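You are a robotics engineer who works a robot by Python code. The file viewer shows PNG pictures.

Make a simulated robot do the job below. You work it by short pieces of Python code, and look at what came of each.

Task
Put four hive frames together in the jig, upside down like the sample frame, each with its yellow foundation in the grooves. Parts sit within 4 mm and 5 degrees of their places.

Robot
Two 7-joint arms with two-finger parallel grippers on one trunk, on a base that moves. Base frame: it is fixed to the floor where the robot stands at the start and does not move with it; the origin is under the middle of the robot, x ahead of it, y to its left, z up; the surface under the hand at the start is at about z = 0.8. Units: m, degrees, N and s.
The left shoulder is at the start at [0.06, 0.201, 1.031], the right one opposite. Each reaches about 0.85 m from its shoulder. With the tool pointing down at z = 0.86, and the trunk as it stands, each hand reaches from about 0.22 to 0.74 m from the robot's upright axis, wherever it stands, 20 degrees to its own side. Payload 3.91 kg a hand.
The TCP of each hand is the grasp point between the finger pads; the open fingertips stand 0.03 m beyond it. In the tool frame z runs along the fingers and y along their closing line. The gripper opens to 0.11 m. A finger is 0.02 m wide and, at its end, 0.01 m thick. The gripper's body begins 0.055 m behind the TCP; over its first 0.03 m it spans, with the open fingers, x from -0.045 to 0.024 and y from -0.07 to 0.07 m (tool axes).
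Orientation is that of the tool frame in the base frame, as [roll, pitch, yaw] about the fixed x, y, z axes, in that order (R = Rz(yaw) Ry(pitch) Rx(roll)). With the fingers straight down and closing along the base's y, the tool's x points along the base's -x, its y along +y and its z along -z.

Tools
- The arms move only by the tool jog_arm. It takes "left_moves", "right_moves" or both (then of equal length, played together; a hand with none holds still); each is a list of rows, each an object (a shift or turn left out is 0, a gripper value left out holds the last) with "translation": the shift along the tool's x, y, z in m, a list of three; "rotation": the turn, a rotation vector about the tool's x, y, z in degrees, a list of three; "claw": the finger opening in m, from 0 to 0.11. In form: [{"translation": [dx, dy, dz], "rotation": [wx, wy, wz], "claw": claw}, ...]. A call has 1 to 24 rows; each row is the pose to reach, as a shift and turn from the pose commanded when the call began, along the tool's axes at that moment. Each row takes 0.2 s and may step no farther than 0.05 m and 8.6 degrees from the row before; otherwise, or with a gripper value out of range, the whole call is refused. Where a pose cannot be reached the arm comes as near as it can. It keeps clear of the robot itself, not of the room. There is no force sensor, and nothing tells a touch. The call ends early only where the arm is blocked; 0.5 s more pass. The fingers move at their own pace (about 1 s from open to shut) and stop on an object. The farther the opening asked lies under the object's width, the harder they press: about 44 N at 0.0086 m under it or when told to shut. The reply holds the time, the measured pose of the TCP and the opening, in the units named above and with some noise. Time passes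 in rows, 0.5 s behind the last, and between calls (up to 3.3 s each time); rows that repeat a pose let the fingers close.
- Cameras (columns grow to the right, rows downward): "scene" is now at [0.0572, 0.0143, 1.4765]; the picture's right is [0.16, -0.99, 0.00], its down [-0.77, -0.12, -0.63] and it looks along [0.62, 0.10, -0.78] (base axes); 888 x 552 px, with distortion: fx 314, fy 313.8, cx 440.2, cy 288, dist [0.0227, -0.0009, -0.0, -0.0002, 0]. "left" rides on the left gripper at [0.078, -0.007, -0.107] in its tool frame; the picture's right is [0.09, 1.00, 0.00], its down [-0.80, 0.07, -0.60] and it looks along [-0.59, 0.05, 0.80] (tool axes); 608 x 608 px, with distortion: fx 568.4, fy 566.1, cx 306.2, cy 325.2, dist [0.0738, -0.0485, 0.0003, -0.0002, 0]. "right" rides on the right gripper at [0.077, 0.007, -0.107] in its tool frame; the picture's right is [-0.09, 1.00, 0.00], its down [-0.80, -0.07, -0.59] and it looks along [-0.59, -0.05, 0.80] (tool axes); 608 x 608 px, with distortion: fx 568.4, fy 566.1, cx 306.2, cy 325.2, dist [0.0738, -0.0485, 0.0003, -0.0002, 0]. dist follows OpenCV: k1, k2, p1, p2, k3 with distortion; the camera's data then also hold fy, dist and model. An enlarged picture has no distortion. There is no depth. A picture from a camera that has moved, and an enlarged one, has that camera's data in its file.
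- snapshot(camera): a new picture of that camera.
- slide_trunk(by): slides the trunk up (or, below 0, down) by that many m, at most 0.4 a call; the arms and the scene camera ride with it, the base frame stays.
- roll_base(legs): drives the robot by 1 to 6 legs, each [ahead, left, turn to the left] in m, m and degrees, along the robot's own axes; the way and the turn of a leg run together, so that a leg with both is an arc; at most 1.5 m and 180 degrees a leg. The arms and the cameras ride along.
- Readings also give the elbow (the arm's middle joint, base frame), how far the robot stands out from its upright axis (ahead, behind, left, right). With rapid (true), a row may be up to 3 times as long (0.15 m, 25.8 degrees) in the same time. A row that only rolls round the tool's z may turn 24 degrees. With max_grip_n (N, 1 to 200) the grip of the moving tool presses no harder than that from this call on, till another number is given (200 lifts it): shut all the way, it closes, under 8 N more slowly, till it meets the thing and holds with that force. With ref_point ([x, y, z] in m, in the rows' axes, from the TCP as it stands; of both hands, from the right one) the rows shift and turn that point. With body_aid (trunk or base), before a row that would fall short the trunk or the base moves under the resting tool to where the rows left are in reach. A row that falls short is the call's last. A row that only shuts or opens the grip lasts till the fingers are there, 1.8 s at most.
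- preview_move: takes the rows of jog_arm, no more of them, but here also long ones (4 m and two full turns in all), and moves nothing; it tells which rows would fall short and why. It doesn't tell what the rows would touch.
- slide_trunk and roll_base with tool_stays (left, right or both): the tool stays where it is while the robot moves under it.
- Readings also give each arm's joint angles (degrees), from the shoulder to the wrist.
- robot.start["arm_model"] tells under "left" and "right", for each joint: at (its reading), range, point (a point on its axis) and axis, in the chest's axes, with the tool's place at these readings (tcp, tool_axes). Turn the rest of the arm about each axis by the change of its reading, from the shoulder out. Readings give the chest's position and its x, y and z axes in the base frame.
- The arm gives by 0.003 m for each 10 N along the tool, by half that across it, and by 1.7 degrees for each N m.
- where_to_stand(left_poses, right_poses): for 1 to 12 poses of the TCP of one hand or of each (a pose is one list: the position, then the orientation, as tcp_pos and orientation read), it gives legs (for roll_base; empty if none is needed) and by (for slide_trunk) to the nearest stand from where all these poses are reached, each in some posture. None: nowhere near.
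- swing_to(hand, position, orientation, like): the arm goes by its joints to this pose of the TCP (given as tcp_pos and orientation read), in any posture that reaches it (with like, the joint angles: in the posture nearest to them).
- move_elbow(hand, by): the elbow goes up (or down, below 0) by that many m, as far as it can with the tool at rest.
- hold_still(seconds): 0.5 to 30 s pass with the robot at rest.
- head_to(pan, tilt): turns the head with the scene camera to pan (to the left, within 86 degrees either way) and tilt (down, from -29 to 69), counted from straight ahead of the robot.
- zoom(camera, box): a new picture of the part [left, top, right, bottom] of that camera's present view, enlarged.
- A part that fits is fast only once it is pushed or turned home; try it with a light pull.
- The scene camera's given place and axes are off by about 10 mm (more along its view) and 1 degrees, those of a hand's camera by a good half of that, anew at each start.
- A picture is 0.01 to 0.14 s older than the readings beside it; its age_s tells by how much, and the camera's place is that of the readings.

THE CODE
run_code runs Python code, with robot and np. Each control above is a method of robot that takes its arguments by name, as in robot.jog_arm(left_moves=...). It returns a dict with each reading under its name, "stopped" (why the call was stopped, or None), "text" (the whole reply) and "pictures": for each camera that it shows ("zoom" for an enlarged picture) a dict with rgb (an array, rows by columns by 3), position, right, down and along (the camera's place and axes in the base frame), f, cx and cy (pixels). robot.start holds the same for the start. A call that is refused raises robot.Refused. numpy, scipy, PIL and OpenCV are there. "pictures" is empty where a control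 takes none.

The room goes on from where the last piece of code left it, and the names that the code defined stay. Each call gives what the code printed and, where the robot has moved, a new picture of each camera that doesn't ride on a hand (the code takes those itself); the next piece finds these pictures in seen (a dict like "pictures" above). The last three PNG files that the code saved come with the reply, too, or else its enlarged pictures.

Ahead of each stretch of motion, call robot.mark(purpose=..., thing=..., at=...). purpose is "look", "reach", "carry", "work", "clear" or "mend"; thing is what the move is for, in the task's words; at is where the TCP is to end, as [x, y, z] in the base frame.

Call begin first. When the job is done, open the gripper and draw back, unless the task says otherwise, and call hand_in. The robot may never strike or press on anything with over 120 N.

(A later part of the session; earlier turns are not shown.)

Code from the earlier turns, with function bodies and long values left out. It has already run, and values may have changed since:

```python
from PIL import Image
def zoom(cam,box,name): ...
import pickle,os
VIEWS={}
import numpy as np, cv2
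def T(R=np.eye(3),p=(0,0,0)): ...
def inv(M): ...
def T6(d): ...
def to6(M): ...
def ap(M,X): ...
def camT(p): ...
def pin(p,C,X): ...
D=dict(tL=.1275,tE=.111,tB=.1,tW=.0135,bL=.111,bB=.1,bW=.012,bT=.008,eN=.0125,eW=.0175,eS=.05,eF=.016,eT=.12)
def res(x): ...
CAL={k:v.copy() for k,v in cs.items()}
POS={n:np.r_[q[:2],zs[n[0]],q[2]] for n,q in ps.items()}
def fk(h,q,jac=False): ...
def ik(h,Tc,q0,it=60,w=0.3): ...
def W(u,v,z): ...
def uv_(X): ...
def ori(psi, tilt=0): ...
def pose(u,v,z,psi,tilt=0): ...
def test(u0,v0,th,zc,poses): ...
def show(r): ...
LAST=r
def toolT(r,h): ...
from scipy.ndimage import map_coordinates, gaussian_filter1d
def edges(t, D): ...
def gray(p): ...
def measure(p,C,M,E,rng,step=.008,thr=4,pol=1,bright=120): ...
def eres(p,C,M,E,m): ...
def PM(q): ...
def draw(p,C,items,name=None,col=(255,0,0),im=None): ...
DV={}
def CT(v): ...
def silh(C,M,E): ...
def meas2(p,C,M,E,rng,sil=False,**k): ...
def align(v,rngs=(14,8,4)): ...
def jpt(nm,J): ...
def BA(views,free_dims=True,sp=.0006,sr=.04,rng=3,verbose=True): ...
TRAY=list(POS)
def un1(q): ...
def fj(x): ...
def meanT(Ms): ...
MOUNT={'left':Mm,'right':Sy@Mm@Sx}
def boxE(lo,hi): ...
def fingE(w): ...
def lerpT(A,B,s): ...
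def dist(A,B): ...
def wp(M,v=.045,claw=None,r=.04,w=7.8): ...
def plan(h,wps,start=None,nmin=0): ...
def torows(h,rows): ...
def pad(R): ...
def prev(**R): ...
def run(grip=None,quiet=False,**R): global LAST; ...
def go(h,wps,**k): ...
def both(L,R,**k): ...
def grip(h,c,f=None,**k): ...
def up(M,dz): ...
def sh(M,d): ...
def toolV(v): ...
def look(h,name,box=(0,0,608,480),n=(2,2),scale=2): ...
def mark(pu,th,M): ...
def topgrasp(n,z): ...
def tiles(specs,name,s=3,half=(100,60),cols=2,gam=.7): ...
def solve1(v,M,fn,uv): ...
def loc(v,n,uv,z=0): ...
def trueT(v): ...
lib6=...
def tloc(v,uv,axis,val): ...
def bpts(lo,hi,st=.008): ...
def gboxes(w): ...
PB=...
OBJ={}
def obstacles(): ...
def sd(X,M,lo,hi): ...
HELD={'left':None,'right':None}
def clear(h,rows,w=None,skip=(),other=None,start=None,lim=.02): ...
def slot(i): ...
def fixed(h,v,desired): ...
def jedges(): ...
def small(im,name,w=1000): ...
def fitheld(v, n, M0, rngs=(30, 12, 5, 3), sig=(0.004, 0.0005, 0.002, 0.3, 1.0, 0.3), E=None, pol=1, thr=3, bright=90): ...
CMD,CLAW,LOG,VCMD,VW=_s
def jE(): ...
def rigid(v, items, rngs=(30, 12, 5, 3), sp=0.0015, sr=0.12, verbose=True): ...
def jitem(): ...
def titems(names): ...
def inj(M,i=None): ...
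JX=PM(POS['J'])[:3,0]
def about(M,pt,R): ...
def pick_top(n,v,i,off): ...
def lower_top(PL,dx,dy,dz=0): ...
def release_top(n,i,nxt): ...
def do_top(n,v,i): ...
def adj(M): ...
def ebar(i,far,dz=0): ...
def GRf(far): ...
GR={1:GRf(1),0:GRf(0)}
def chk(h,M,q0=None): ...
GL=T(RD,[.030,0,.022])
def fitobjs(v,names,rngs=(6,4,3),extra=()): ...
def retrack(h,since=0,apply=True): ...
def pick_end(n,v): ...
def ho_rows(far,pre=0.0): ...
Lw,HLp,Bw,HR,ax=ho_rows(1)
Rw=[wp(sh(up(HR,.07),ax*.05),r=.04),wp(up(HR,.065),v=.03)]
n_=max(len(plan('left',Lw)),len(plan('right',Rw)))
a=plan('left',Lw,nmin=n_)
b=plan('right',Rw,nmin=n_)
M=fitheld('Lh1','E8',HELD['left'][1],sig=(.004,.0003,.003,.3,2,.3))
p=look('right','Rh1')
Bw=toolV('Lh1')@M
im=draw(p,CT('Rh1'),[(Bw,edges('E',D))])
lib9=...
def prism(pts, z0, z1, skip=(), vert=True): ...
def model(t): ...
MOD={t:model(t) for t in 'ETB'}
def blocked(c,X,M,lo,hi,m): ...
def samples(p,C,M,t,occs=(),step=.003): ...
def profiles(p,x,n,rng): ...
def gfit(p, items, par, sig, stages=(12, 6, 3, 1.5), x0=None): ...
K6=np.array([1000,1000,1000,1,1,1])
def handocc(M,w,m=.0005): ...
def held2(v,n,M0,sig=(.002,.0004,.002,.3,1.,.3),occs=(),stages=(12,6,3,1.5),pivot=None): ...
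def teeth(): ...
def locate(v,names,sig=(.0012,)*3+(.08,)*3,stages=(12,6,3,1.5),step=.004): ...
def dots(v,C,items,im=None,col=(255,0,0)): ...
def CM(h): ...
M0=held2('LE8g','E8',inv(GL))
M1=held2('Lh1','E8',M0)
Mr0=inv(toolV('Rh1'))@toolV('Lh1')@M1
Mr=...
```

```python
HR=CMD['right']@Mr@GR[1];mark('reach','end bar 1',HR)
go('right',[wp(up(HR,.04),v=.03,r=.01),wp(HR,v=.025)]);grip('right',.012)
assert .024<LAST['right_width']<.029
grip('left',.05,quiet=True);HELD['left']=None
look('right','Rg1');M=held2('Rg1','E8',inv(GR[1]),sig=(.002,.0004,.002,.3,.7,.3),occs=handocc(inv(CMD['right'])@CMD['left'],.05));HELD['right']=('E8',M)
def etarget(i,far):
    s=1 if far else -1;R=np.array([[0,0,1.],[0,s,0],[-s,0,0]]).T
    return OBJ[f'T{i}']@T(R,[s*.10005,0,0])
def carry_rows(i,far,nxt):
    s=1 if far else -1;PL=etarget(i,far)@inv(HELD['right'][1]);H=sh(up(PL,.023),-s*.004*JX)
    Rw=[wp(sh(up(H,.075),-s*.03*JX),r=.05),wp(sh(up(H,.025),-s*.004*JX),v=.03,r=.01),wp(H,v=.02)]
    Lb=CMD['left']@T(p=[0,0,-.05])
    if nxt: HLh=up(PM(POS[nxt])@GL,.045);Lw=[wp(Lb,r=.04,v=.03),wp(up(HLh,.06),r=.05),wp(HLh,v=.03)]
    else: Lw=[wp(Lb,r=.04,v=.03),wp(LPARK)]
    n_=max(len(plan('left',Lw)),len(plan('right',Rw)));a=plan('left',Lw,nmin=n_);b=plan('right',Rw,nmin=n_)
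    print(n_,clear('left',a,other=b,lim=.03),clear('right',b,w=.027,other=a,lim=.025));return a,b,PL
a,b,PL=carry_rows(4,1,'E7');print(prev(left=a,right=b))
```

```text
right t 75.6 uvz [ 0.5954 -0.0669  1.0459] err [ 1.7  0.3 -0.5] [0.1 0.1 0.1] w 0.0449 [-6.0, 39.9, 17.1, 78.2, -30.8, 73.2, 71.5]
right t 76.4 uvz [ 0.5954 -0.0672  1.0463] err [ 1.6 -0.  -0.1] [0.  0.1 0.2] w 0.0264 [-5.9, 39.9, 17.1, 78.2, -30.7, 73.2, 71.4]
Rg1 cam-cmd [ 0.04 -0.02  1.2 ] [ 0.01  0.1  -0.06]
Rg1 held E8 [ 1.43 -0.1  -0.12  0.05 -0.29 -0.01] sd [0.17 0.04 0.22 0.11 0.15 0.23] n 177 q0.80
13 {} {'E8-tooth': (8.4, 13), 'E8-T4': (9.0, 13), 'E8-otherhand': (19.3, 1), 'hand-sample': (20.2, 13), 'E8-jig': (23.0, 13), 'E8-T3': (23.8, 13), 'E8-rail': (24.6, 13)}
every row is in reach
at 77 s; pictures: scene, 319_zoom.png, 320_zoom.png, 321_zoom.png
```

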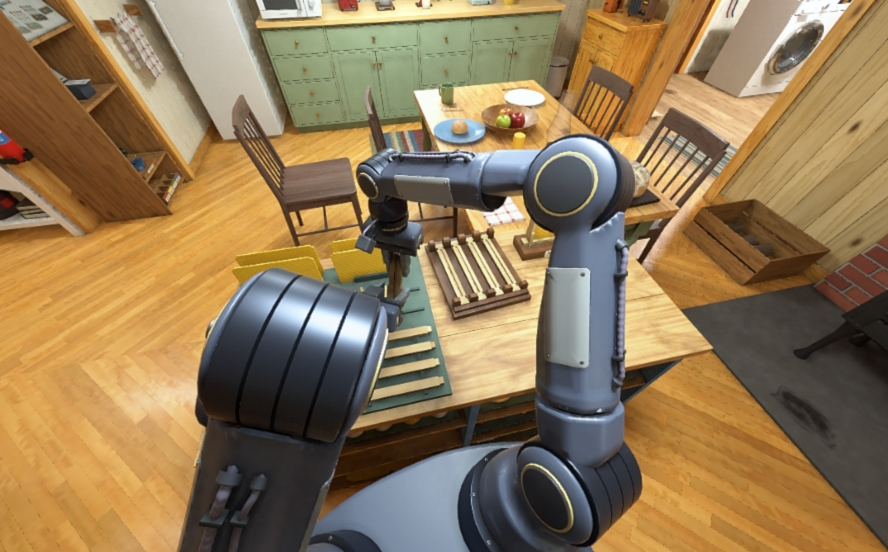

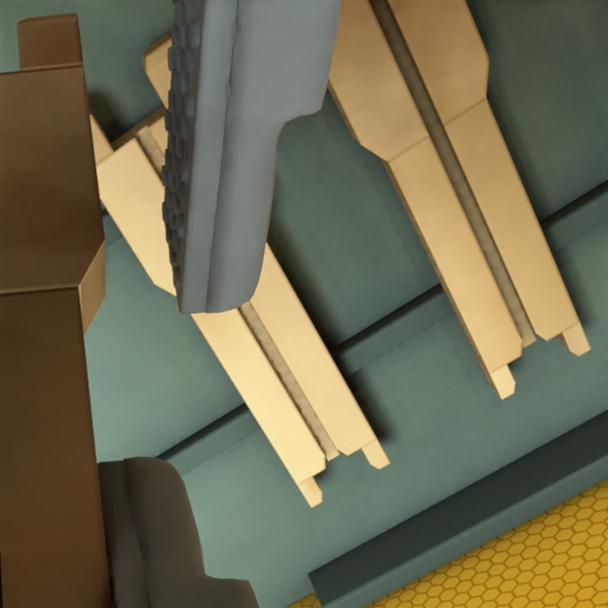

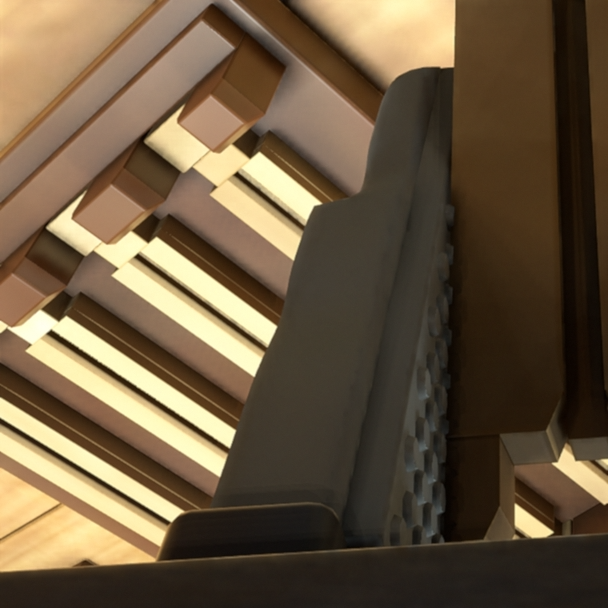

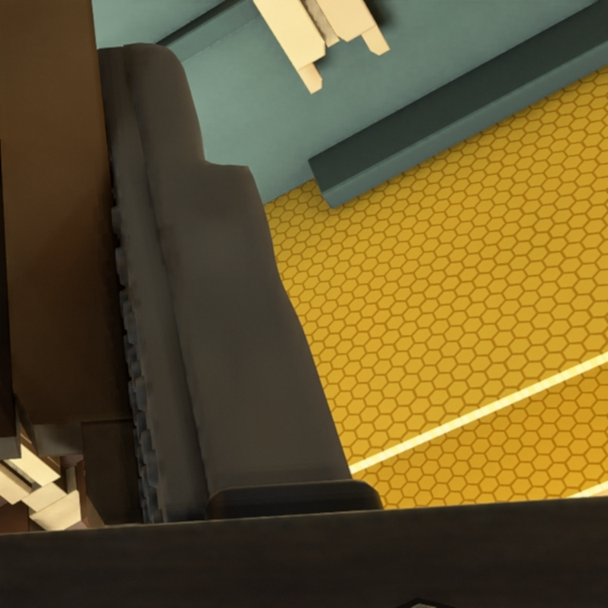

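```python
mark('carry','end bar 1',PL);run(left=a,right=b)
def echeck(v,i,far,pic=True,sig=(.0015,.0003,.0015,.2,.7,.3),box=(0,0,608,400),n=(2,2),scale=2):
    look('right',v,box=box,n=n,scale=scale);nm,M=HELD['right'];M=held2(v,nm,M,sig=sig);HELD['right']=(nm,M)
    locate(v,[k for k in OBJ if k[0]=='T' or(k[0]=='E' and k not in TRAY)])
    Bw=trueT(v)@M;d=inv(etarget(i,far))@Bw;e=ap(inv(OBJ[f'T{i}'])@Bw,[[-.014,0,-.005],[.126,0,-.005]])*1000-[(1 if far else -1)*105.05,0,0]
    print('tip (x,y,z)',np.round(e[0],2),'top',np.round(e[1],2),'rot',np.round(to6(d)[3:],2))
    if pic:
        im=dots(v,CT(v),[(OBJ[k],k[0]) for k in OBJ if k[0]=='T' or(k[0]=='E' and k not in TRAY)],col=(0,160,255));im=dots(v,CT(v),[(Bw,'E')],im=im);Image.fromarray(im[:520]).save('a.png')
    return Bw,e
Bw,e=echeck('Re1',4,1)
```

```text
left t 81.0 uvz [ 0.638  -0.031   0.8958] err [ 1.1 -1.   0.2] [ 0.   0.2 -0.1] w 0.0496 [-24.5, 74.9, 7.4, 49.4, -27.0, 67.8, 30.6]
right t 81.0 uvz [ 0.8446 -0.3705  0.9518] err [ 1.  -0.1 -0.9] [-0.2  0.   0.2] w 0.0264 [25.7, 65.4, 23.9, 28.9, -37.0, 58.4, -9.6]
Re1 cam-cmd [-0.02  0.26  0.44] [-0.15 -0.13  0.19]
Re1 held E8 [ 0.12  0.04 -0.22  0.01  0.09  0.02] sd [0.16 0.04 0.21 0.1  0.14 0.22] n 174 q0.86
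Re1 dv [-0.96 -0.81 -0.56  0.02 -0.01 -0.01] sd [0.43 0.56 0.96] n 17 q0.59 true-cmd [-0.91 -0.71 -0.06] [-0.13 -0.11  0.19]
tip (x,y,z) [-5.12 -0.22  9.08] top [ -5.18  -0.69 149.08] rot [-0.14 -0.02 -0.2 ]
at 81 s; pictures: scene, a.png
```

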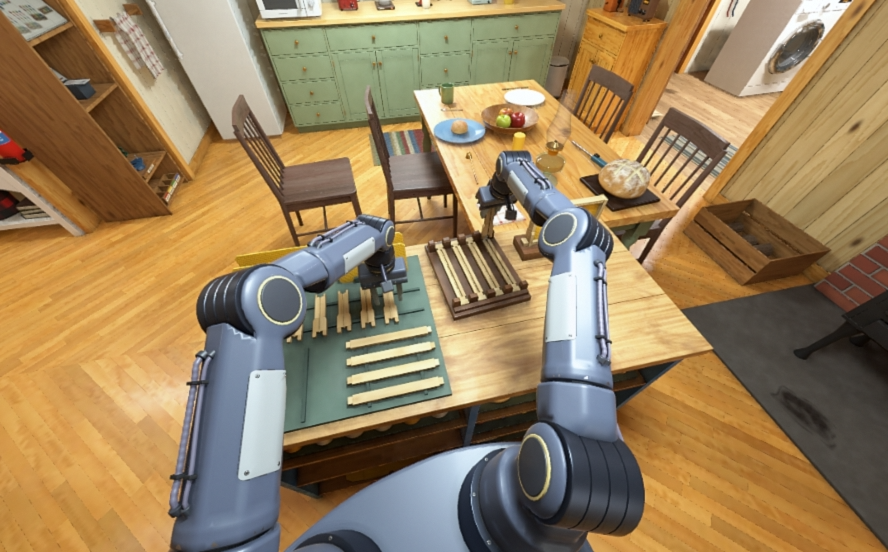

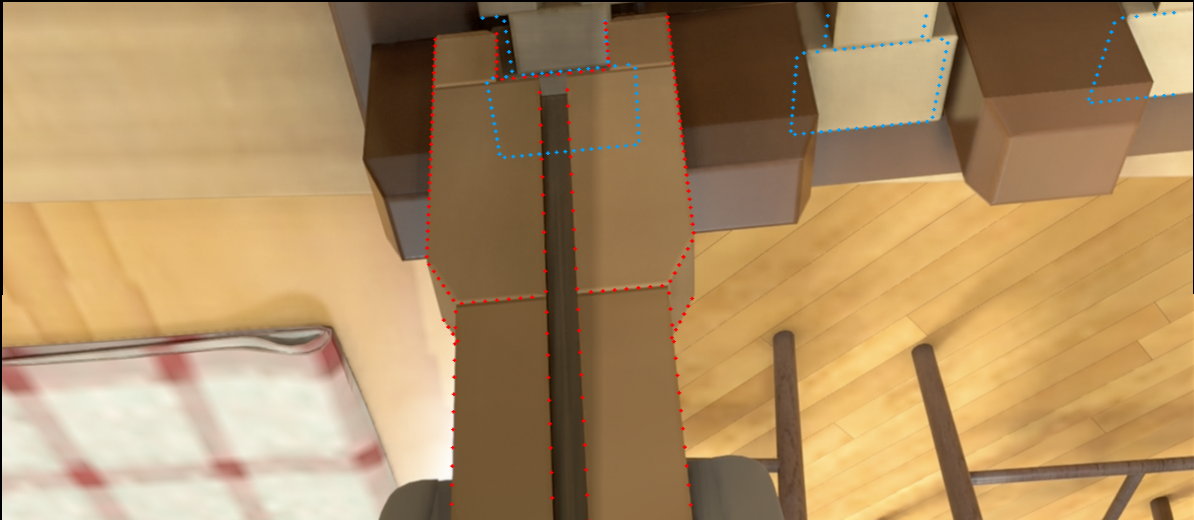

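```python
PL=fixed('right','Re1',etarget(4,1)@inv(HELD['right'][1]));mark('work','end bar 1',PL)
run(right=[(up(PL,z),None) for z in(.021,.018,.012,.006,0)])
Bw,e=echeck('Re2',4,1)
z=zoom('scene',[465,205,515,255],'b.png')
```

```text
right t 82.7 uvz [ 0.8482 -0.3695  0.9308] err [-0.4  0.   1.2] [-0.2 -0.   0.2] w 0.0264 [25.6, 68.2, 23.5, 26.9, -36.9, 57.4, -10.2]
Re2 cam-cmd [-0.25  0.29  3.49] [-0.18  0.08  0.31]
Re2 held E8 [ 0.1   0.02 -0.12 -0.02 -0.09  0.03] sd [0.16 0.04 0.21 0.1  0.14 0.22] n 173 q0.83
Re2 dv [-0.42 -2.29 -0.52  0.04 -0.01 -0.  ] sd [0.35 0.48 0.83] n 23 q0.51 true-cmd [-1.86 -0.09  1.65] [-0.17  0.12  0.31]
tip (x,y,z) [ -1.36   0.87 -12.24] top [ -1.01   0.59 127.76] rot [-0.12  0.14 -0.11]
at 83 s; pictures: scene, a.png, b.png
```

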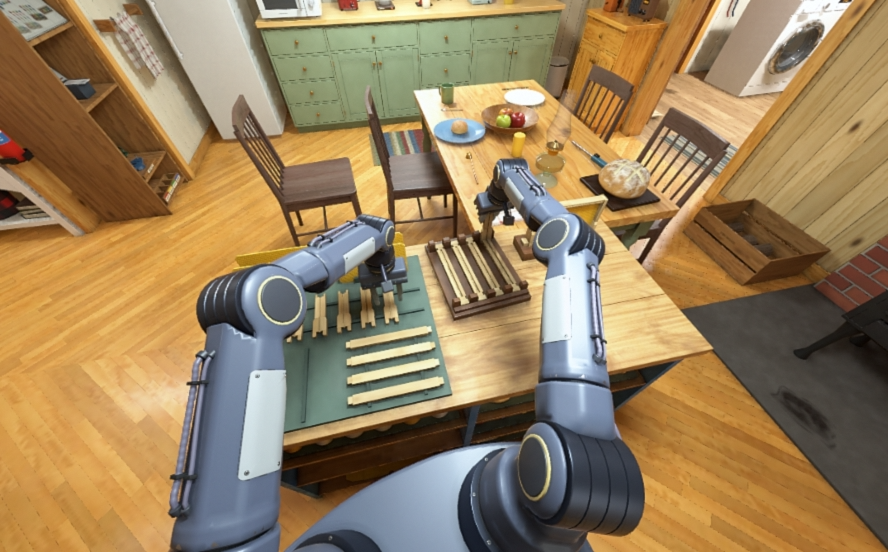

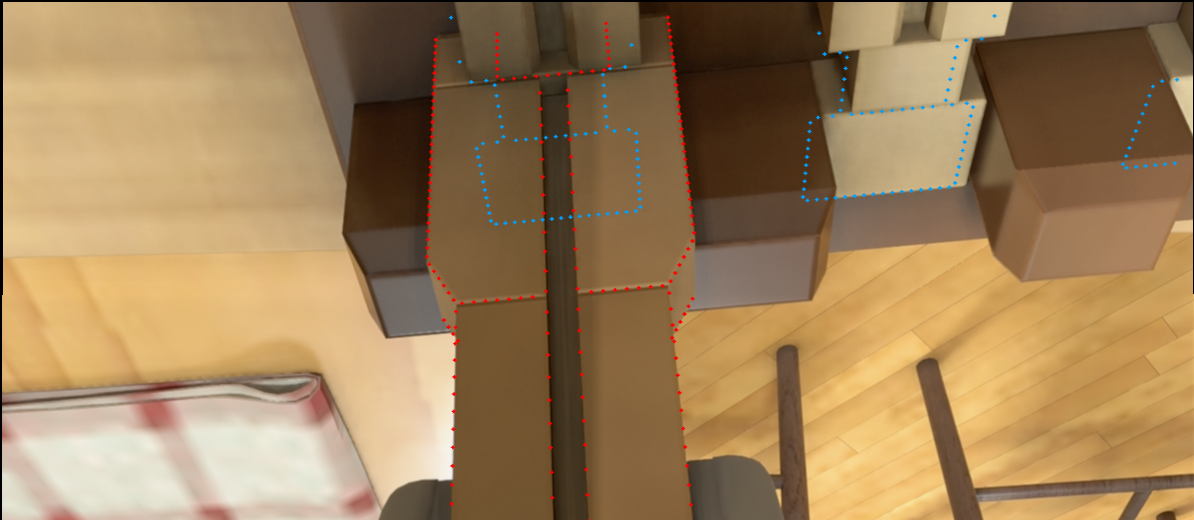

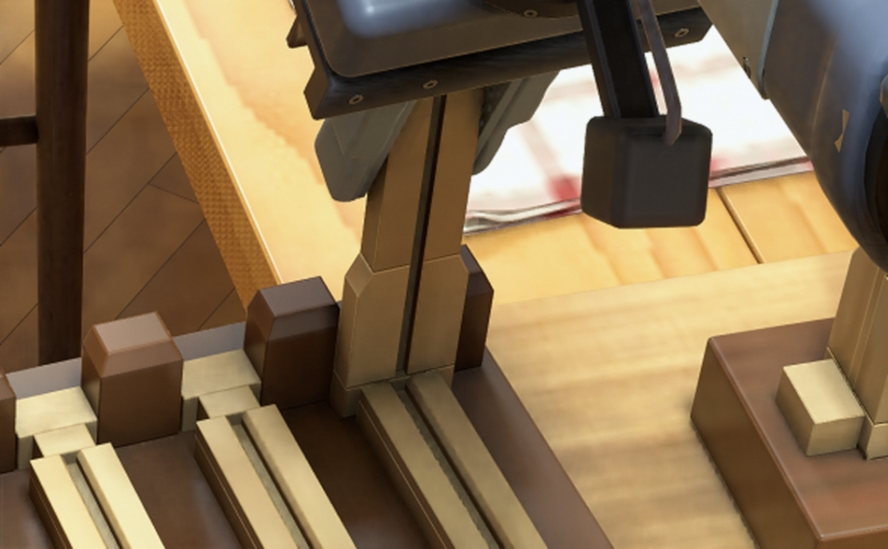

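```python
z0=zoom('right',[200,0,380,90],'z0.png');s0=zoom('scene',[474,232,504,252],'s0.png')
run(right=[(up(PL,-.004),None),(up(PL,-.008),None)])
Bw,e=echeck('Re3',4,1,pic=False)
z1_=zoom('right',[200,0,380,90],'z1.png');s1=zoom('scene',[474,232,504,252],'s1.png')
for f in('z0','z1','s0','s1'): os.remove(f+'.png')
Image.fromarray(np.hstack([z0['rgb'][:330],z1_['rgb'][:330]])).save('a.png');Image.fromarray(np.hstack([s0['rgb'][100:,150:750],s1['rgb'][100:,150:750]])).save('b.png')
```

```text
right t 83.6 uvz [ 0.8481 -0.3698  0.9307] err [-0.5 -0.3  9.1] [-0.2 -0.1  0.4] w 0.0264 [25.7, 68.7, 23.6, 26.0, -36.7, 57.6, -10.7]
Re3 cam-cmd [-0.78 -0.5   9.98] [-0.26 -0.08  0.49]
Re3 held E8 [-0.04  0.02 -0.19 -0.03  0.06  0.02] sd [0.16 0.04 0.22 0.1  0.14 0.22] n 173 q0.84
Re3 dv [-1.19 -1.76  0.94  0.01 -0.03 -0.  ] sd [0.3  0.36 0.56] n 23 q0.71 true-cmd [-0.81 -1.67  7.91] [-0.24 -0.06  0.51]
tip (x,y,z) [ -0.26  -0.43 -13.79] top [ -0.21  -1.14 126.21] rot [-0.27  0.02 -0.29]
at 84 s; pictures: scene, a.png, b.png
```

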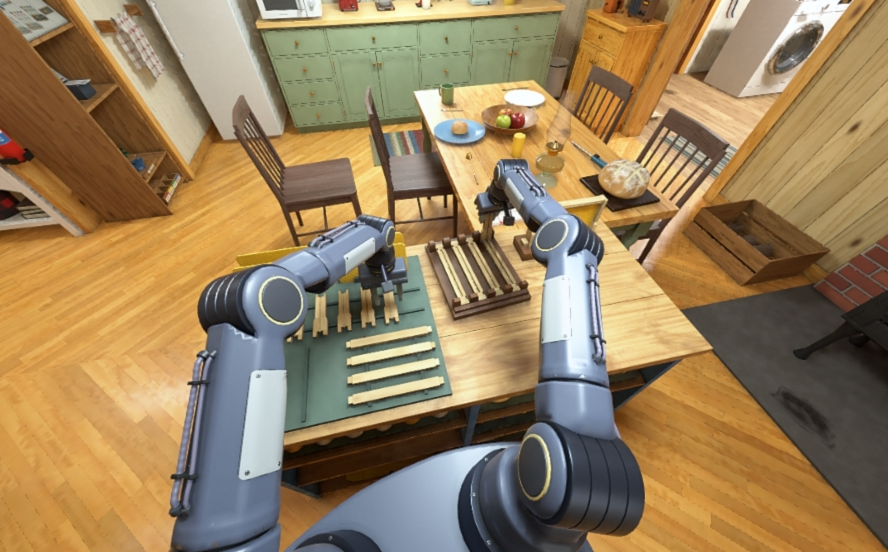

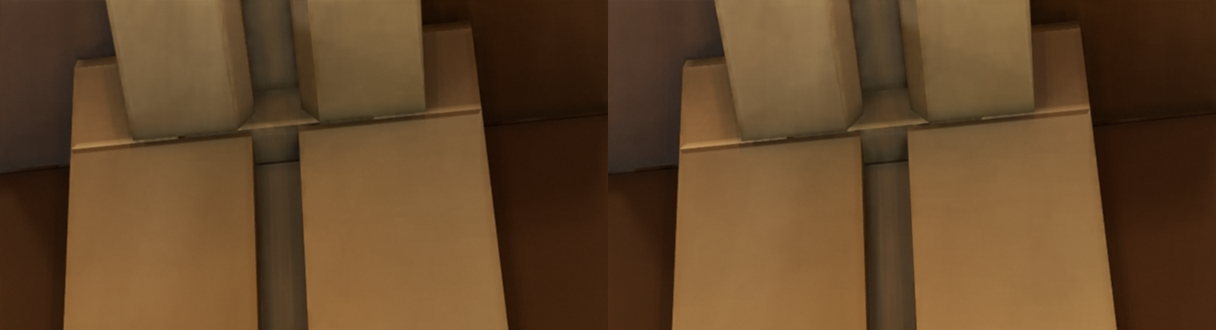

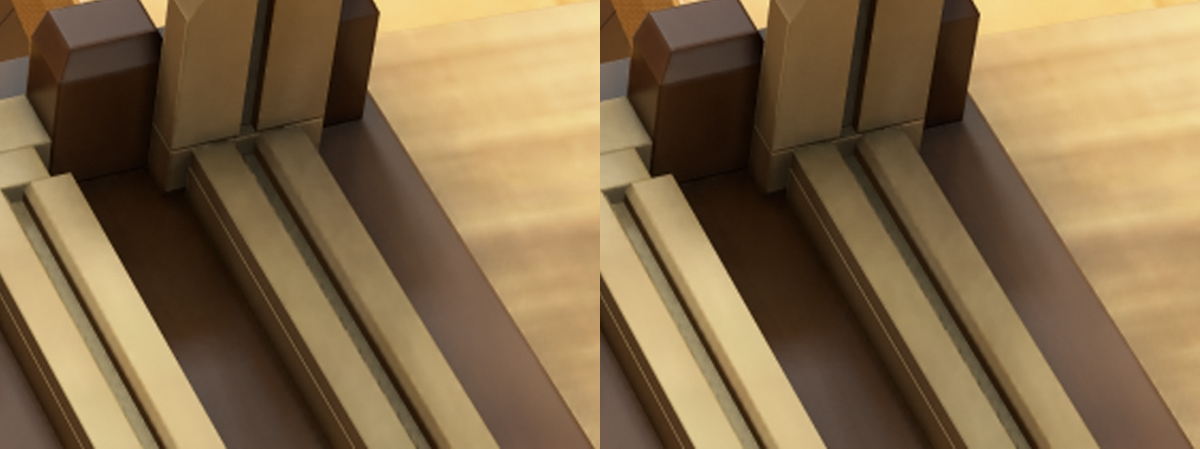

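```python
mark('work','end bar 1',up(PL,.005));run(right=[(up(PL,.0),None),(up(PL,.006),None)])
z1_=robot.zoom(camera='right',box=[200,0,380,90])['pictures']['zoom'];s1=robot.zoom(camera='scene',box=[474,232,504,252])['pictures']['zoom']
Image.fromarray(np.hstack([z1_['rgb'][:449],s1['rgb'][100:549,150:750]]) if z1_['rgb'].shape[0]>=449 else s1['rgb']).save('a.png')
```

```text
right t 84.4 uvz [ 0.8482 -0.369   0.934 ] err [-0.4  0.5 -1.6] [-0.4 -0.   0.3] w 0.0264 [25.6, 67.7, 23.5, 26.9, -36.5, 57.8, -10.4]
at 84 s; pictures: scene, a.png
```

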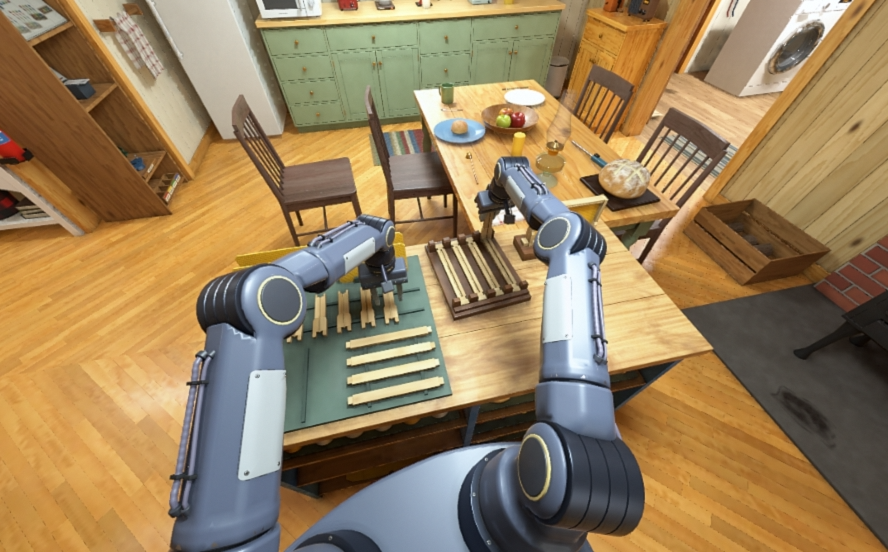

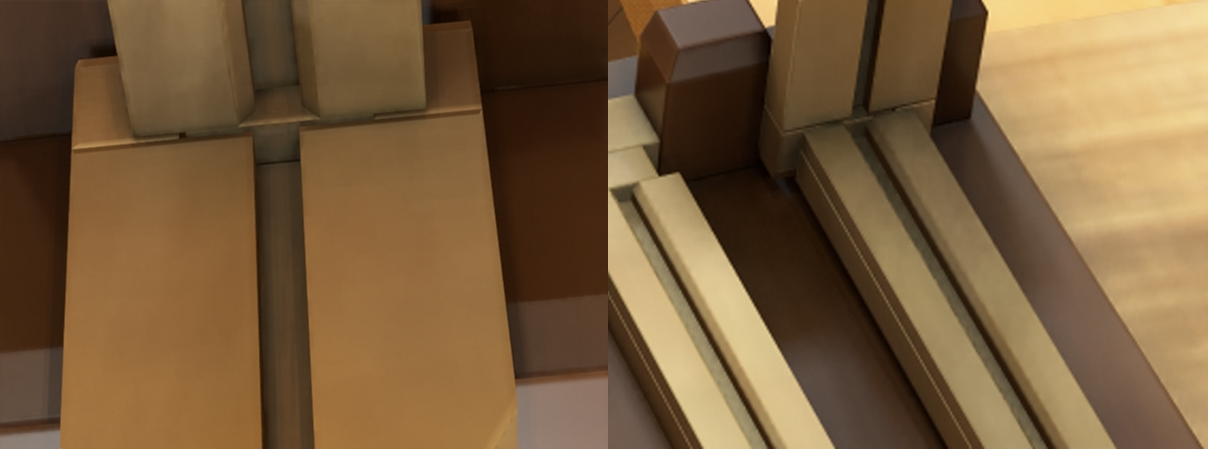

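```python
def left_pick_rows(n):
    v='L'+n;look('left',v);locate(v,[k for k in TRAY if k[0]=='E' or k=='B4'])
    p=VIEWS[v];Mh=held2(v,n,inv(trueT(v))@OBJ[n],sig=(.0006,.0006,.0002,.03,.03,.3));G=PM(POS[n])@GL
    Gc=CMD['left']@Mh@GL;Gc=T(CMD['left'][:3,:3]@(inv(trueT(v))@G)[:3,:3],Gc[:3,3])
    return plan('left',[wp(up(Gc,.025),v=.03,r=.01),wp(Gc,v=.02)])+[(Gc,None)]+[(Gc,.022)]*3
def left_held(n):
    assert .031<LAST['left_width']<.037,LAST['left_width']
    look('left','L'+n+'g');M=held2('L'+n+'g',n,inv(GL),sig=(.002,.0003,.002,.2,.4,.2));HELD['left']=(n,M);TRAY.remove(n);del OBJ[n]
def seated(i,far):
    n=HELD['right'][0];OBJ[n]=etarget(i,far);HELD['right']=None
def ho_plan(far,back=.075):
    Lw,HLp,Bw,HR,ax=ho_rows(far);P=CMD['right'];R1=P@T(p=[0,0,-back])
    Rw=[wp(R1,v=.035,r=.03),wp(up(HR@T(p=[0,0,-.09]),.015),r=.04),wp(HR@T(p=[0,0,-.045]),v=.03,r=.01),wp(HR,v=.025)]
    b=plan('right',Rw);a=plan('left',Lw);k=len(a)+4-len(b)
    if k>0: b=plan('right',Rw,nmin=len(a)+4)
    R=pad(dict(left=a,right=b));a,b=R['left'],R['right']
    print(len(a),clear('left',a,w=.035,other=b,lim=.025),clear('right',b,lim=.02));return a,b,HR
a=left_pick_rows('E7');mark('reach','end bar 2',a[-1][0])
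run(left=a,right=[(up(PL,.003),None),(up(PL,0),None),(up(PL,0),None),(up(PL,0),None),(up(PL,0),.039)])
seated(4,1);left_held('E7')
a,b,HR=ho_plan(1)
s1=zoom('scene',[465,205,515,255],'a.png')
```

```text
LE7 cam-cmd [ 1.47  0.04 -1.31] [ 0.07  0.17 -0.15]
LE7 dv [-1.77  0.58 -1.57 -0.04  0.    0.03] sd [0.19 0.22 0.13] n 287 q0.88 true-cmd [ 1.23 -1.75  0.35] [ 0.04  0.13 -0.13]
LE7 held E7 [ 0.05  0.02 -0.09  0.    0.   -0.01] sd [0.08 0.04 0.15 0.03 0.03 0.04] n 196 q0.92
left t 86.4 uvz [ 0.6366 -0.0282  0.8489] err [ 0.9 -0.  -1.4] [0.  0.2 0.1] w 0.0335 [-23.3, 78.7, 6.4, 50.3, -27.6, 62.8, 30.6]
right t 86.4 uvz [ 0.8483 -0.3703  0.9298] err [-0.3 -0.8  0.2] [0.  0.1 0.2] w 0.0396 [25.7, 68.1, 23.1, 27.2, -36.7, 57.2, -10.3]
LE7g cam-cmd [ 1.38 -0.29 -0.18] [ 0.05  0.18 -0.01]
LE7g held E7 [-0.45 -0.07 -0.28 -0.03  0.09  0.51] sd [0.11 0.08 0.2  0.18 0.25 0.04] n 144 q0.89
16 {'E7-otherhand': (5.9, 14), 'E7-mat': (13.4, 1), 'hand-mat': (15.1, 1), 'hand-E6': (16.4, 1), 'hand-otherhand': (23.7, 16)} {'hand-E8': (4.7, 2), 'hand-sample': (16.5, 1)}
at 86 s; pictures: scene, a.png
```

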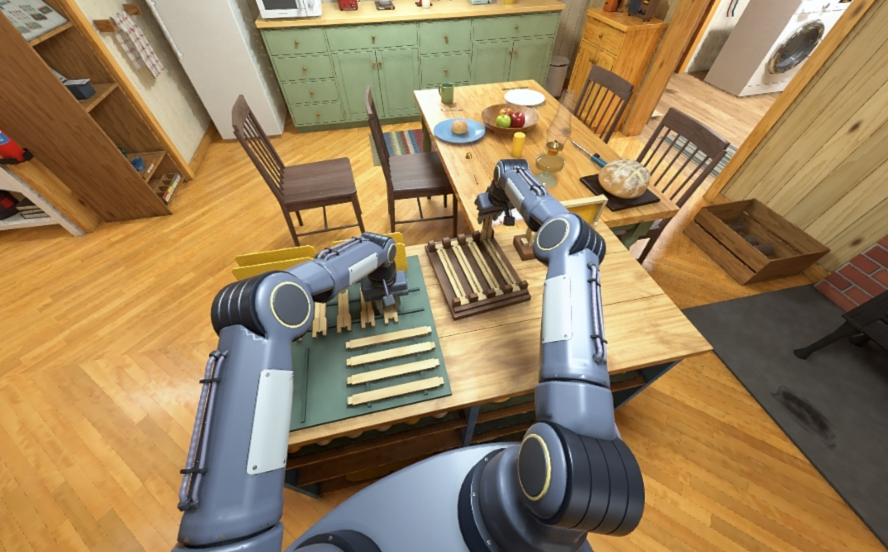

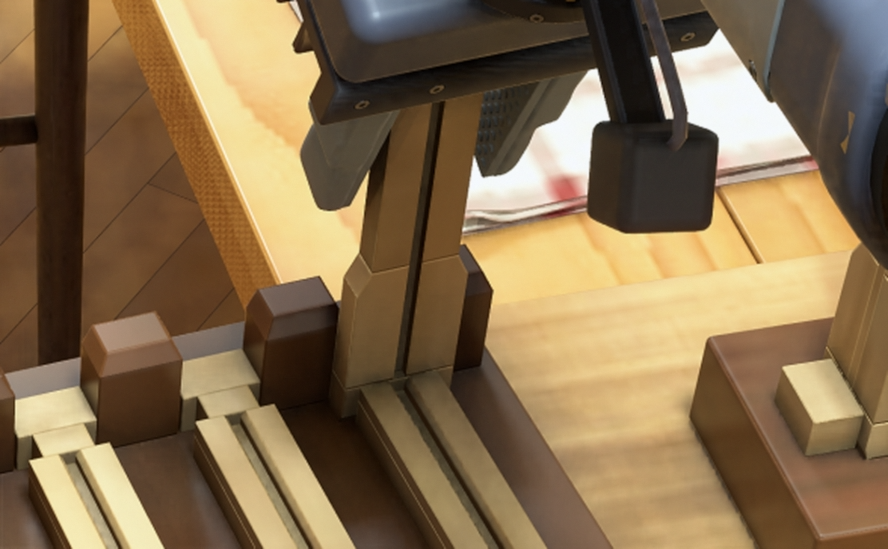

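```python
def ho_plan(far,back=.09):
    Lw,HLp,Bw,HR,ax=ho_rows(far);P=CMD['right'];R1=P@T(p=[0,0,-back])
    Rw=[wp(R1,v=.035,r=.025),wp(up(HR@T(p=[0,0,-.09]),.015),r=.04,claw=.052),wp(HR@T(p=[0,0,-.045]),v=.03,r=.01),wp(HR,v=.025)]
    b=plan('right',Rw);a=plan('left',Lw)
    if len(a)+4>len(b): b=plan('right',Rw,nmin=len(a)+4)
    R=pad(dict(left=a,right=b));a,b=R['left'],R['right']
    c1,c2=clear('left',a,w=.035,other=b,lim=.02),clear('right',b,lim=.02);print(len(a),c1,c2)
    assert min([v[0] for v in list(c1.values())+list(c2.values())]+[9])>3
    return a,b,HR
def handover(far,k):
    a,b,HR=ho_plan(far);mark('carry','end bar %d'%k,HR);run(left=a,right=b,quiet=True);n=HELD['left'][0]
    grip('right',.012,quiet=True);assert .024<LAST['right_width']<.029,LAST['right_width']
    grip('left',.05,quiet=True);HELD['left']=None
    look('right','Rg'+n);M=held2('Rg'+n,n,inv(GR[far]),sig=(.002,.0004,.002,.3,.7,.3),occs=handocc(inv(CMD['right'])@CMD['left'],.05));HELD['right']=(n,M)
def to_hover(i,far,nxt,k):
    a,b,PL=carry_rows(i,far,nxt);mark('carry','end bar %d'%k,PL);run(left=a,right=b,quiet=True)
    v='Rv%d'%k;Bw,e=echeck(v,i,far);return v
handover(1,2);v=to_hover(3,1,'E6',2)
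```

```text
16 {'E7-otherhand': (5.9, 14), 'E7-mat': (13.4, 1), 'hand-mat': (15.1, 1), 'hand-E6': (16.4, 1)} {'hand-E8': (5.2, 1), 'hand-sample': (16.5, 1)}
RgE7 cam-cmd [0.21 0.97 0.44] [-0.01 -0.05  0.13]
RgE7 held E7 [ 0.96 -0.14  0.25  0.17  0.04 -0.07] sd [0.16 0.04 0.22 0.11 0.14 0.23] n 177 q0.77
13 {} {'hand-E8': (7.1, 13), 'E7-tooth': (7.3, 13), 'E7-T3': (9.0, 13), 'E7-E8': (16.9, 12), 'E7-otherhand': (19.5, 1), 'E7-jig': (23.0, 13), 'E7-rail': (23.6, 13), 'E7-T4': (23.8, 13), 'E7-T2': (23.9, 13)}
Rv2 cam-cmd [0.47 0.39 1.08] [-0.05  0.11  0.2 ]
Rv2 held E7 [ 0.45  0.03  0.08  0.   -0.03  0.02] sd [0.16 0.04 0.21 0.1  0.14 0.22] n 173 q0.83
Rv2 dv [-2.   -1.31 -0.04 -0.    0.02  0.01] sd [0.18 0.23 0.25] n 168 q0.82 true-cmd [-0.18 -1.51 -0.12] [-0.07  0.1   0.19]
tip (x,y,z) [-4.81 -1.16  8.61] top [ -4.64  -1.53 148.61] rot [-0.16  0.07 -0.15]
at 97 s; pictures: scene, a.png
```

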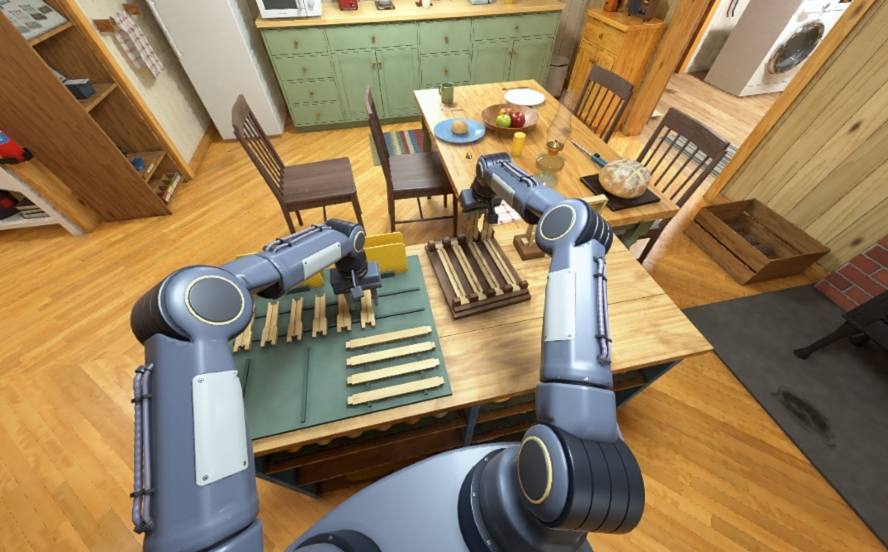

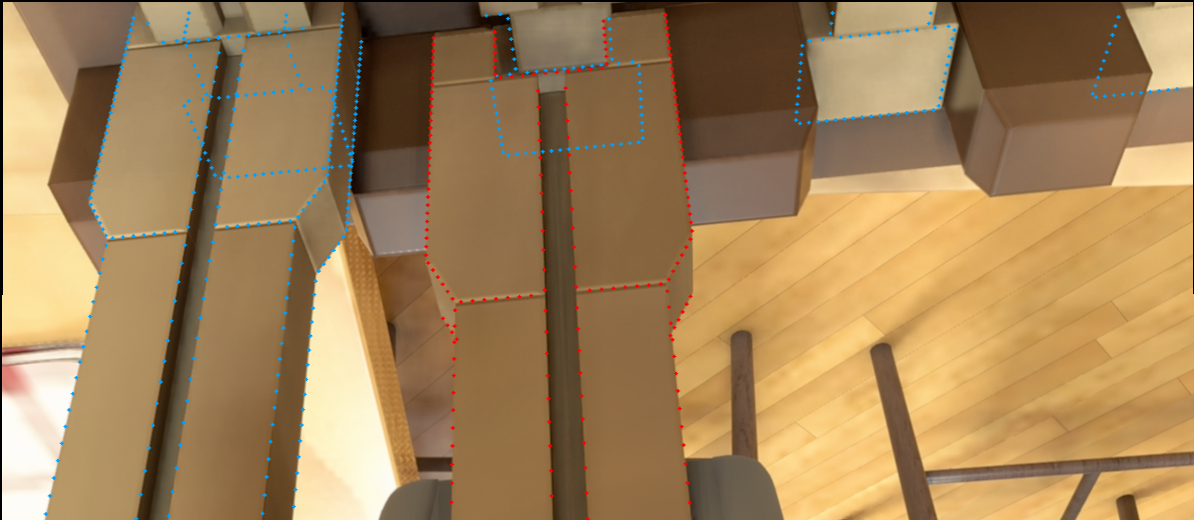

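```python
def zerr(h='right'): return LAST[h+'_tcp_pos'][2]-CMD[h][2,3]
def insert(i,far,v,nxt,k,press=.008):
    PL=fixed('right',v,etarget(i,far)@inv(HELD['right'][1]));mark('work','end bar %d'%k,PL)
    b=[(up(PL,z),None) for z in(.021,.018,.012,.006,0)]
    if nxt:
        a=left_pick_rows(nxt);na=len(a)-4;run(left=a[:na],right=b,quiet=True)
    else: run(right=b,quiet=True)
    print('z err',round(zerr()*1000,1));assert zerr()<.0055
    b=[(up(PL,-press*.6),None),(up(PL,-press),None)]
    if nxt: run(left=[(CMD['left'],.022)]*3,right=b,quiet=True)
    else: run(right=b,quiet=True)
    print('z err',round(zerr()*1000,1))
    M0=HELD['right'][1];Bw,e=echeck('Rs%d'%k,i,far,pic=False);assert e[0][2]<-12.3 and abs(e[0][0])<1.8 and abs(e[0][1])<1.8
    z=robot.zoom(camera='right',box=[200,0,380,100] if far else [200,40,380,200])['pictures']['zoom'];Image.fromarray(z['rgb'][:400]).save('j%d.png'%k)
    mark('clear','end bar %d'%k,up(PL,.08));run(right=[(up(PL,-.002),None),(up(PL,.0005),None),(up(PL,.0005),.039)],quiet=True);seated(i,far)
    if nxt: left_held(nxt)
insert(3,1,v,'E6',2)
handover(1,3);v=to_hover(2,1,'E5',3)
```

```text
LE6 cam-cmd [-0.36  0.17  0.42] [-0.3  -0.04  0.05]
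LE6 dv [-0.96 -0.15 -0.78 -0.03 -0.03  0.03] sd [0.19 0.22 0.13] n 292 q0.86 true-cmd [-0.79 -0.91  0.99] [-0.3  -0.07  0.1 ]
LE6 held E6 [ 0.05 -0.01 -0.09  0.    0.   -0.03] sd [0.08 0.05 0.15 0.03 0.03 0.04] n 196 q0.92
z err 1.3
z err 9.2
Rs2 cam-cmd [-0.85 -0.66  9.37] [-0.35  0.03  0.18]
Rs2 held E7 [-0.01  0.04 -0.16 -0.06  0.13 -0.03] sd [0.16 0.04 0.22 0.1  0.14 0.22] n 174 q0.80
Rs2 dv [-1.23 -1.    0.71  0.03  0.   -0.11] sd [0.17 0.22 0.22] n 154 q0.82 true-cmd [-0.72 -1.83  8.04] [-0.29  0.07  0.09]
tip (x,y,z) [ -0.78   0.08 -13.68] top [ -0.54  -0.38 126.32] rot [ 0.23  0.09 -0.19]
LE6g cam-cmd [ 0.64 -0.54  0.22] [-0.2   0.    0.14]
LE6g held E6 [ 0.58 -0.01 -0.06 -0.01 -0.08 -0.44] sd [0.11 0.08 0.19 0.18 0.24 0.04] n 154 q0.87
15 {'E6-otherhand': (5.9, 13), 'E6-mat': (12.6, 1), 'hand-mat': (14.4, 1), 'hand-E5': (17.5, 1)} {'hand-E8': (2.5, 1), 'hand-E7': (4.3, 1)}
Traceback (most recent call last):
  File "code55", line 19, in <module>
    handover(1,3);v=to_hover(2,1,'E5',3)
    ~~~~~~~~^^^^^
  File "code54", line 12, in handover
    a,b,HR=ho_plan(far);mark('carry','end bar %d'%k,HR);run(left=a,right=b,quiet=True);n=HELD['left'][0]
           ~~~~~~~^^^^^
  File "code54", line 9, in ho_plan
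    assert min([v[0] for v in list(c1.values())+list(c2.values())]+[9])>3
           ^^^^^^^^^^^^^^^^^^^^^^^^^^^^^^^^^^^^^^^^^^^^^^^^^^^^^^^^^^^^^^
AssertionError
at 100 s; pictures: scene, j2.png
```

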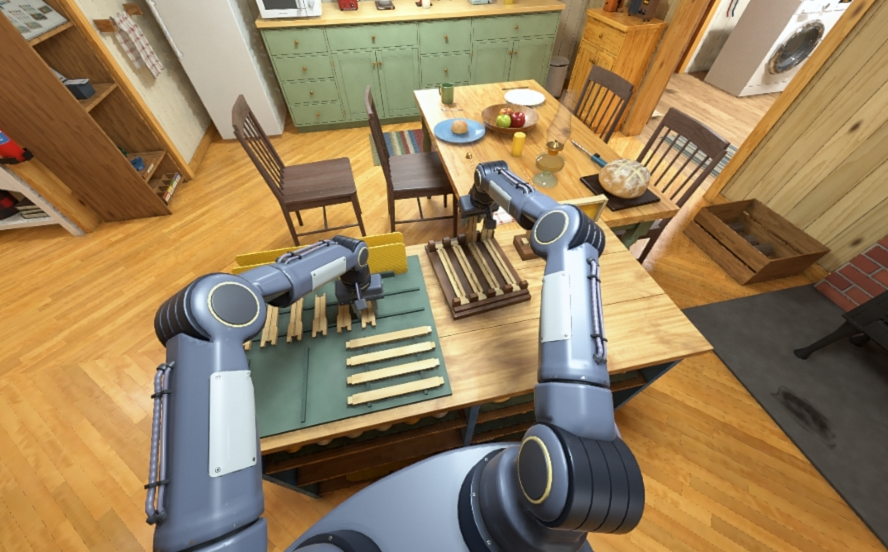

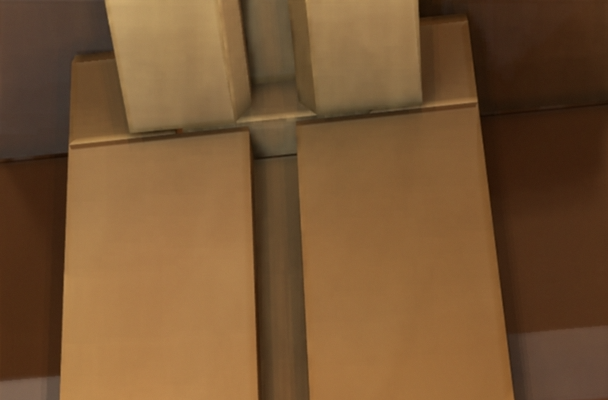

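```python
lib6=lib6.replace("(.018,-.04,.008),(.022,-.065,-.04)","(.015,-.04,.004),(.018,-.065,-.04)").replace("(.0105,.008,.03)","(.0105,.004,.03)");open('lib6.py','w').write(lib6)
_s=(OBJ,HELD);exec(lib6);OBJ,HELD=_s
handover(1,3);v=to_hover(2,1,'E5',3)
```

```text
15 {'E6-otherhand': (5.9, 13), 'E6-mat': (12.6, 1), 'hand-mat': (14.4, 1), 'hand-E5': (17.5, 1)} {'hand-E7': (4.3, 1), 'hand-E8': (5.5, 1)}
RgE6 cam-cmd [ 1.45 -1.8   0.4 ] [-0.15  0.12  0.22]
RgE6 held E6 [ 0.79 -0.09  1.34  0.03  0.53  0.07] sd [0.17 0.04 0.22 0.11 0.14 0.23] n 177 q0.72
13 {} {'E6-tooth': (7.9, 13), 'E6-T2': (9.0, 13), 'hand-E7': (10.2, 13), 'E6-E7': (17.0, 13), 'E6-otherhand': (19.7, 1), 'E6-jig': (23.0, 13), 'E6-T1': (23.6, 13), 'E6-T3': (23.9, 13), 'E6-rail': (24.2, 13)}
Rv3 cam-cmd [-1.42 -1.26  0.79] [0.18 0.02 0.03]
Rv3 held E6 [ 0.55  0.01 -0.48  0.01 -0.03  0.07] sd [0.17 0.03 0.22 0.1  0.15 0.21] n 175 q0.84
Rv3 dv [-0.43 -1.01  1.76  0.01 -0.05 -0.02] sd [0.15 0.21 0.22] n 194 q0.81 true-cmd [-0.34 -1.74 -0.96] [0.23 0.03 0.05]
tip (x,y,z) [-5.2  -2.01  8.24] top [ -5.2   -1.6  148.24] rot [-0.21  0.    0.17]
at 110 s; pictures: scene, a.png
```

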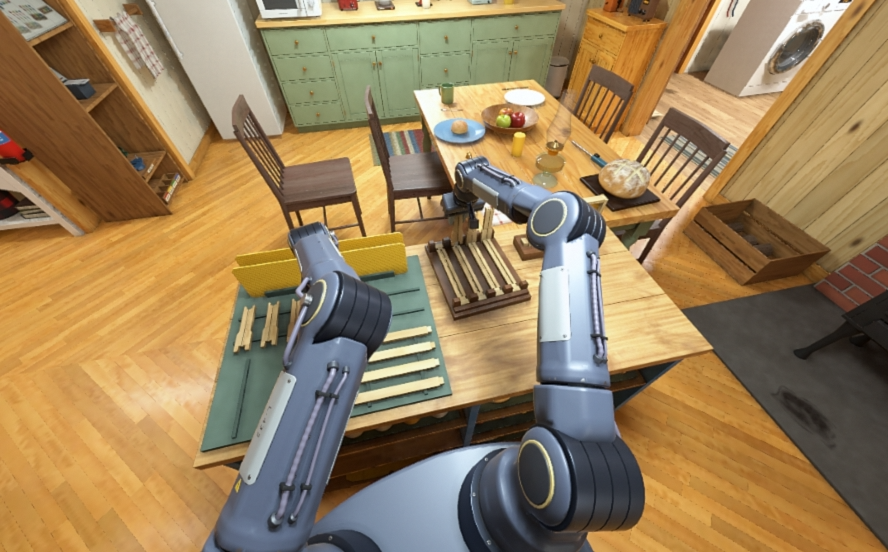

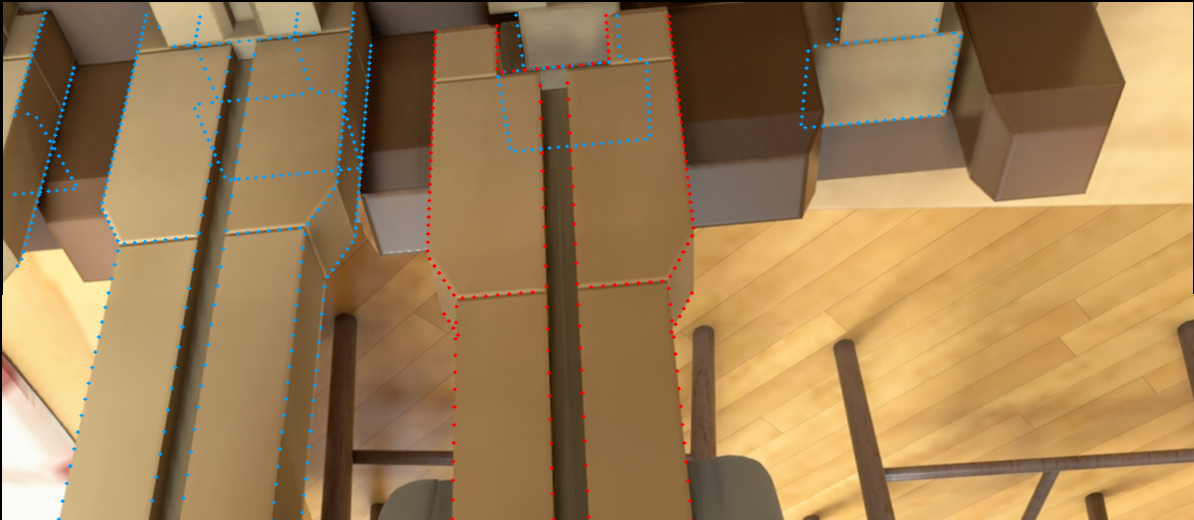

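```python
def handover(far,k):
    a,b,HR=ho_plan(far);t=prev(left=a,right=b);assert 'every row' in t,t
    mark('carry','end bar %d'%k,HR);run(left=a,right=b,quiet=True);n=HELD['left'][0];print(LAST['left_joint angles'],LAST['right_joint angles'])
    grip('right',.012,quiet=True);assert .024<LAST['right_width']<.029,LAST['right_width']
    grip('left',.05,quiet=True);HELD['left']=None
    look('right','Rg'+n);M=held2('Rg'+n,n,inv(GR[far]),sig=(.002,.0004,.002,.3,.7,.3),occs=handocc(inv(CMD['right'])@CMD['left'],.05));HELD['right']=(n,M)
def to_hover(i,far,nxt,k):
    a,b,PL=carry_rows(i,far,nxt);t=prev(left=a,right=b);assert 'every row' in t,t
    mark('carry','end bar %d'%k,PL);run(left=a,right=b,quiet=True);print(LAST['left_joint angles'],LAST['right_joint angles'])
    v='Rv%d'%k;Bw,e=echeck(v,i,far);return v
print(LAST['left_joint angles'],uv_(np.array(LAST['left_elbow'])))
insert(2,1,v,'E5',3)
handover(1,4);v=to_hover(1,1,'E4',4)
```

```text
[-42.5, 82.3, -66.5, 60.9, -129.5, -69.8, 163.0] [0.3544 0.0086 1.2113]
LE5 cam-cmd [ 0.37 -0.76  0.16] [ 0.01  0.05 -0.09]
LE5 dv [-0.16  0.67 -1.09 -0.03  0.06 -0.04] sd [0.19 0.22 0.13] n 296 q0.90 true-cmd [ 0.33 -0.79  1.48] [-0.02  0.02 -0.16]
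LE5 held E5 [ 0.06  0.   -0.12  0.    0.    0.  ] sd [0.08 0.05 0.15 0.03 0.03 0.04] n 196 q0.92
z err -0.1
z err 8.2
Rs3 cam-cmd [-2.49 -0.81  7.24] [-0.21 -0.31 -0.08]
Rs3 held E6 [-0.21 -0.01 -0.29  0.02  0.02  0.03] sd [0.16 0.04 0.21 0.1  0.14 0.21] n 175 q0.81
Rs3 dv [-1.54  0.87  1.41 -0.03 -0.04 -0.03] sd [0.17 0.23 0.2 ] n 161 q0.81 true-cmd [-0.78 -2.43  7.35] [-0.15 -0.34 -0.08]
tip (x,y,z) [  0.25  -0.02 -13.34] top [ -0.6   -0.73 126.65] rot [ 0.25 -0.34 -0.29]
LE5g cam-cmd [ 0.56 -0.85  0.54] [-0.12 -0.01  0.18]
LE5g held E5 [-0.34  0.01 -0.18  0.03 -0.16 -0.67] sd [0.11 0.08 0.19 0.18 0.24 0.04] n 154 q0.87
15 {'E5-otherhand': (5.9, 12), 'E5-mat': (12.2, 1), 'hand-mat': (14.2, 1), 'hand-E4': (17.2, 1)} {'hand-E6': (4.0, 1), 'hand-E7': (5.9, 1)}
[-70.5, 62.8, -54.2, 119.6, -27.3, -49.4, 42.4] [-6.2, 40.5, 17.8, 77.3, -31.8, 74.5, 71.7]
RgE5 cam-cmd [-0.62 -0.97  1.79] [-0.04  0.21 -0.15]
RgE5 held E5 [ 0.01  0.02  1.34 -0.06  0.01  0.19] sd [0.17 0.04 0.22 0.11 0.14 0.23] n 177 q0.76
13 {} {'E5-tooth': (7.4, 13), 'E5-T1': (9.0, 13), 'hand-E6': (9.8, 13), 'E5-E6': (16.7, 13), 'E5-otherhand': (21.0, 1), 'E5-jig': (23.0, 13), 'E5-T2': (23.6, 13), 'E5-rail': (23.6, 13)}
[-36.9, 79.5, -66.1, 62.3, -131.4, -68.5, 156.7] [13.8, 61.1, 20.1, 47.3, -45.5, 50.9, 14.3]
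Rv4 cam-cmd [-0.28  0.26  0.84] [ 0.06  0.03 -0.02]
Rv4 held E5 [-0.31 -0.05  0.18  0.01  0.56  0.07] sd [0.18 0.03 0.22 0.1  0.15 0.22] n 174 q0.82
Rv4 dv [-0.49 -2.18 -0.61  0.04 -0.04  0.  ] sd [0.17 0.22 0.26] n 177 q0.79 true-cmd [-1.9  -0.28 -0.88] [0.08 0.07 0.01]
tip (x,y,z) [-6.77 -0.25  8.1 ] top [ -5.23  -0.13 148.09] rot [-0.11  0.63  0.05]
at 122 s; pictures: scene, j3.png, a.png
```

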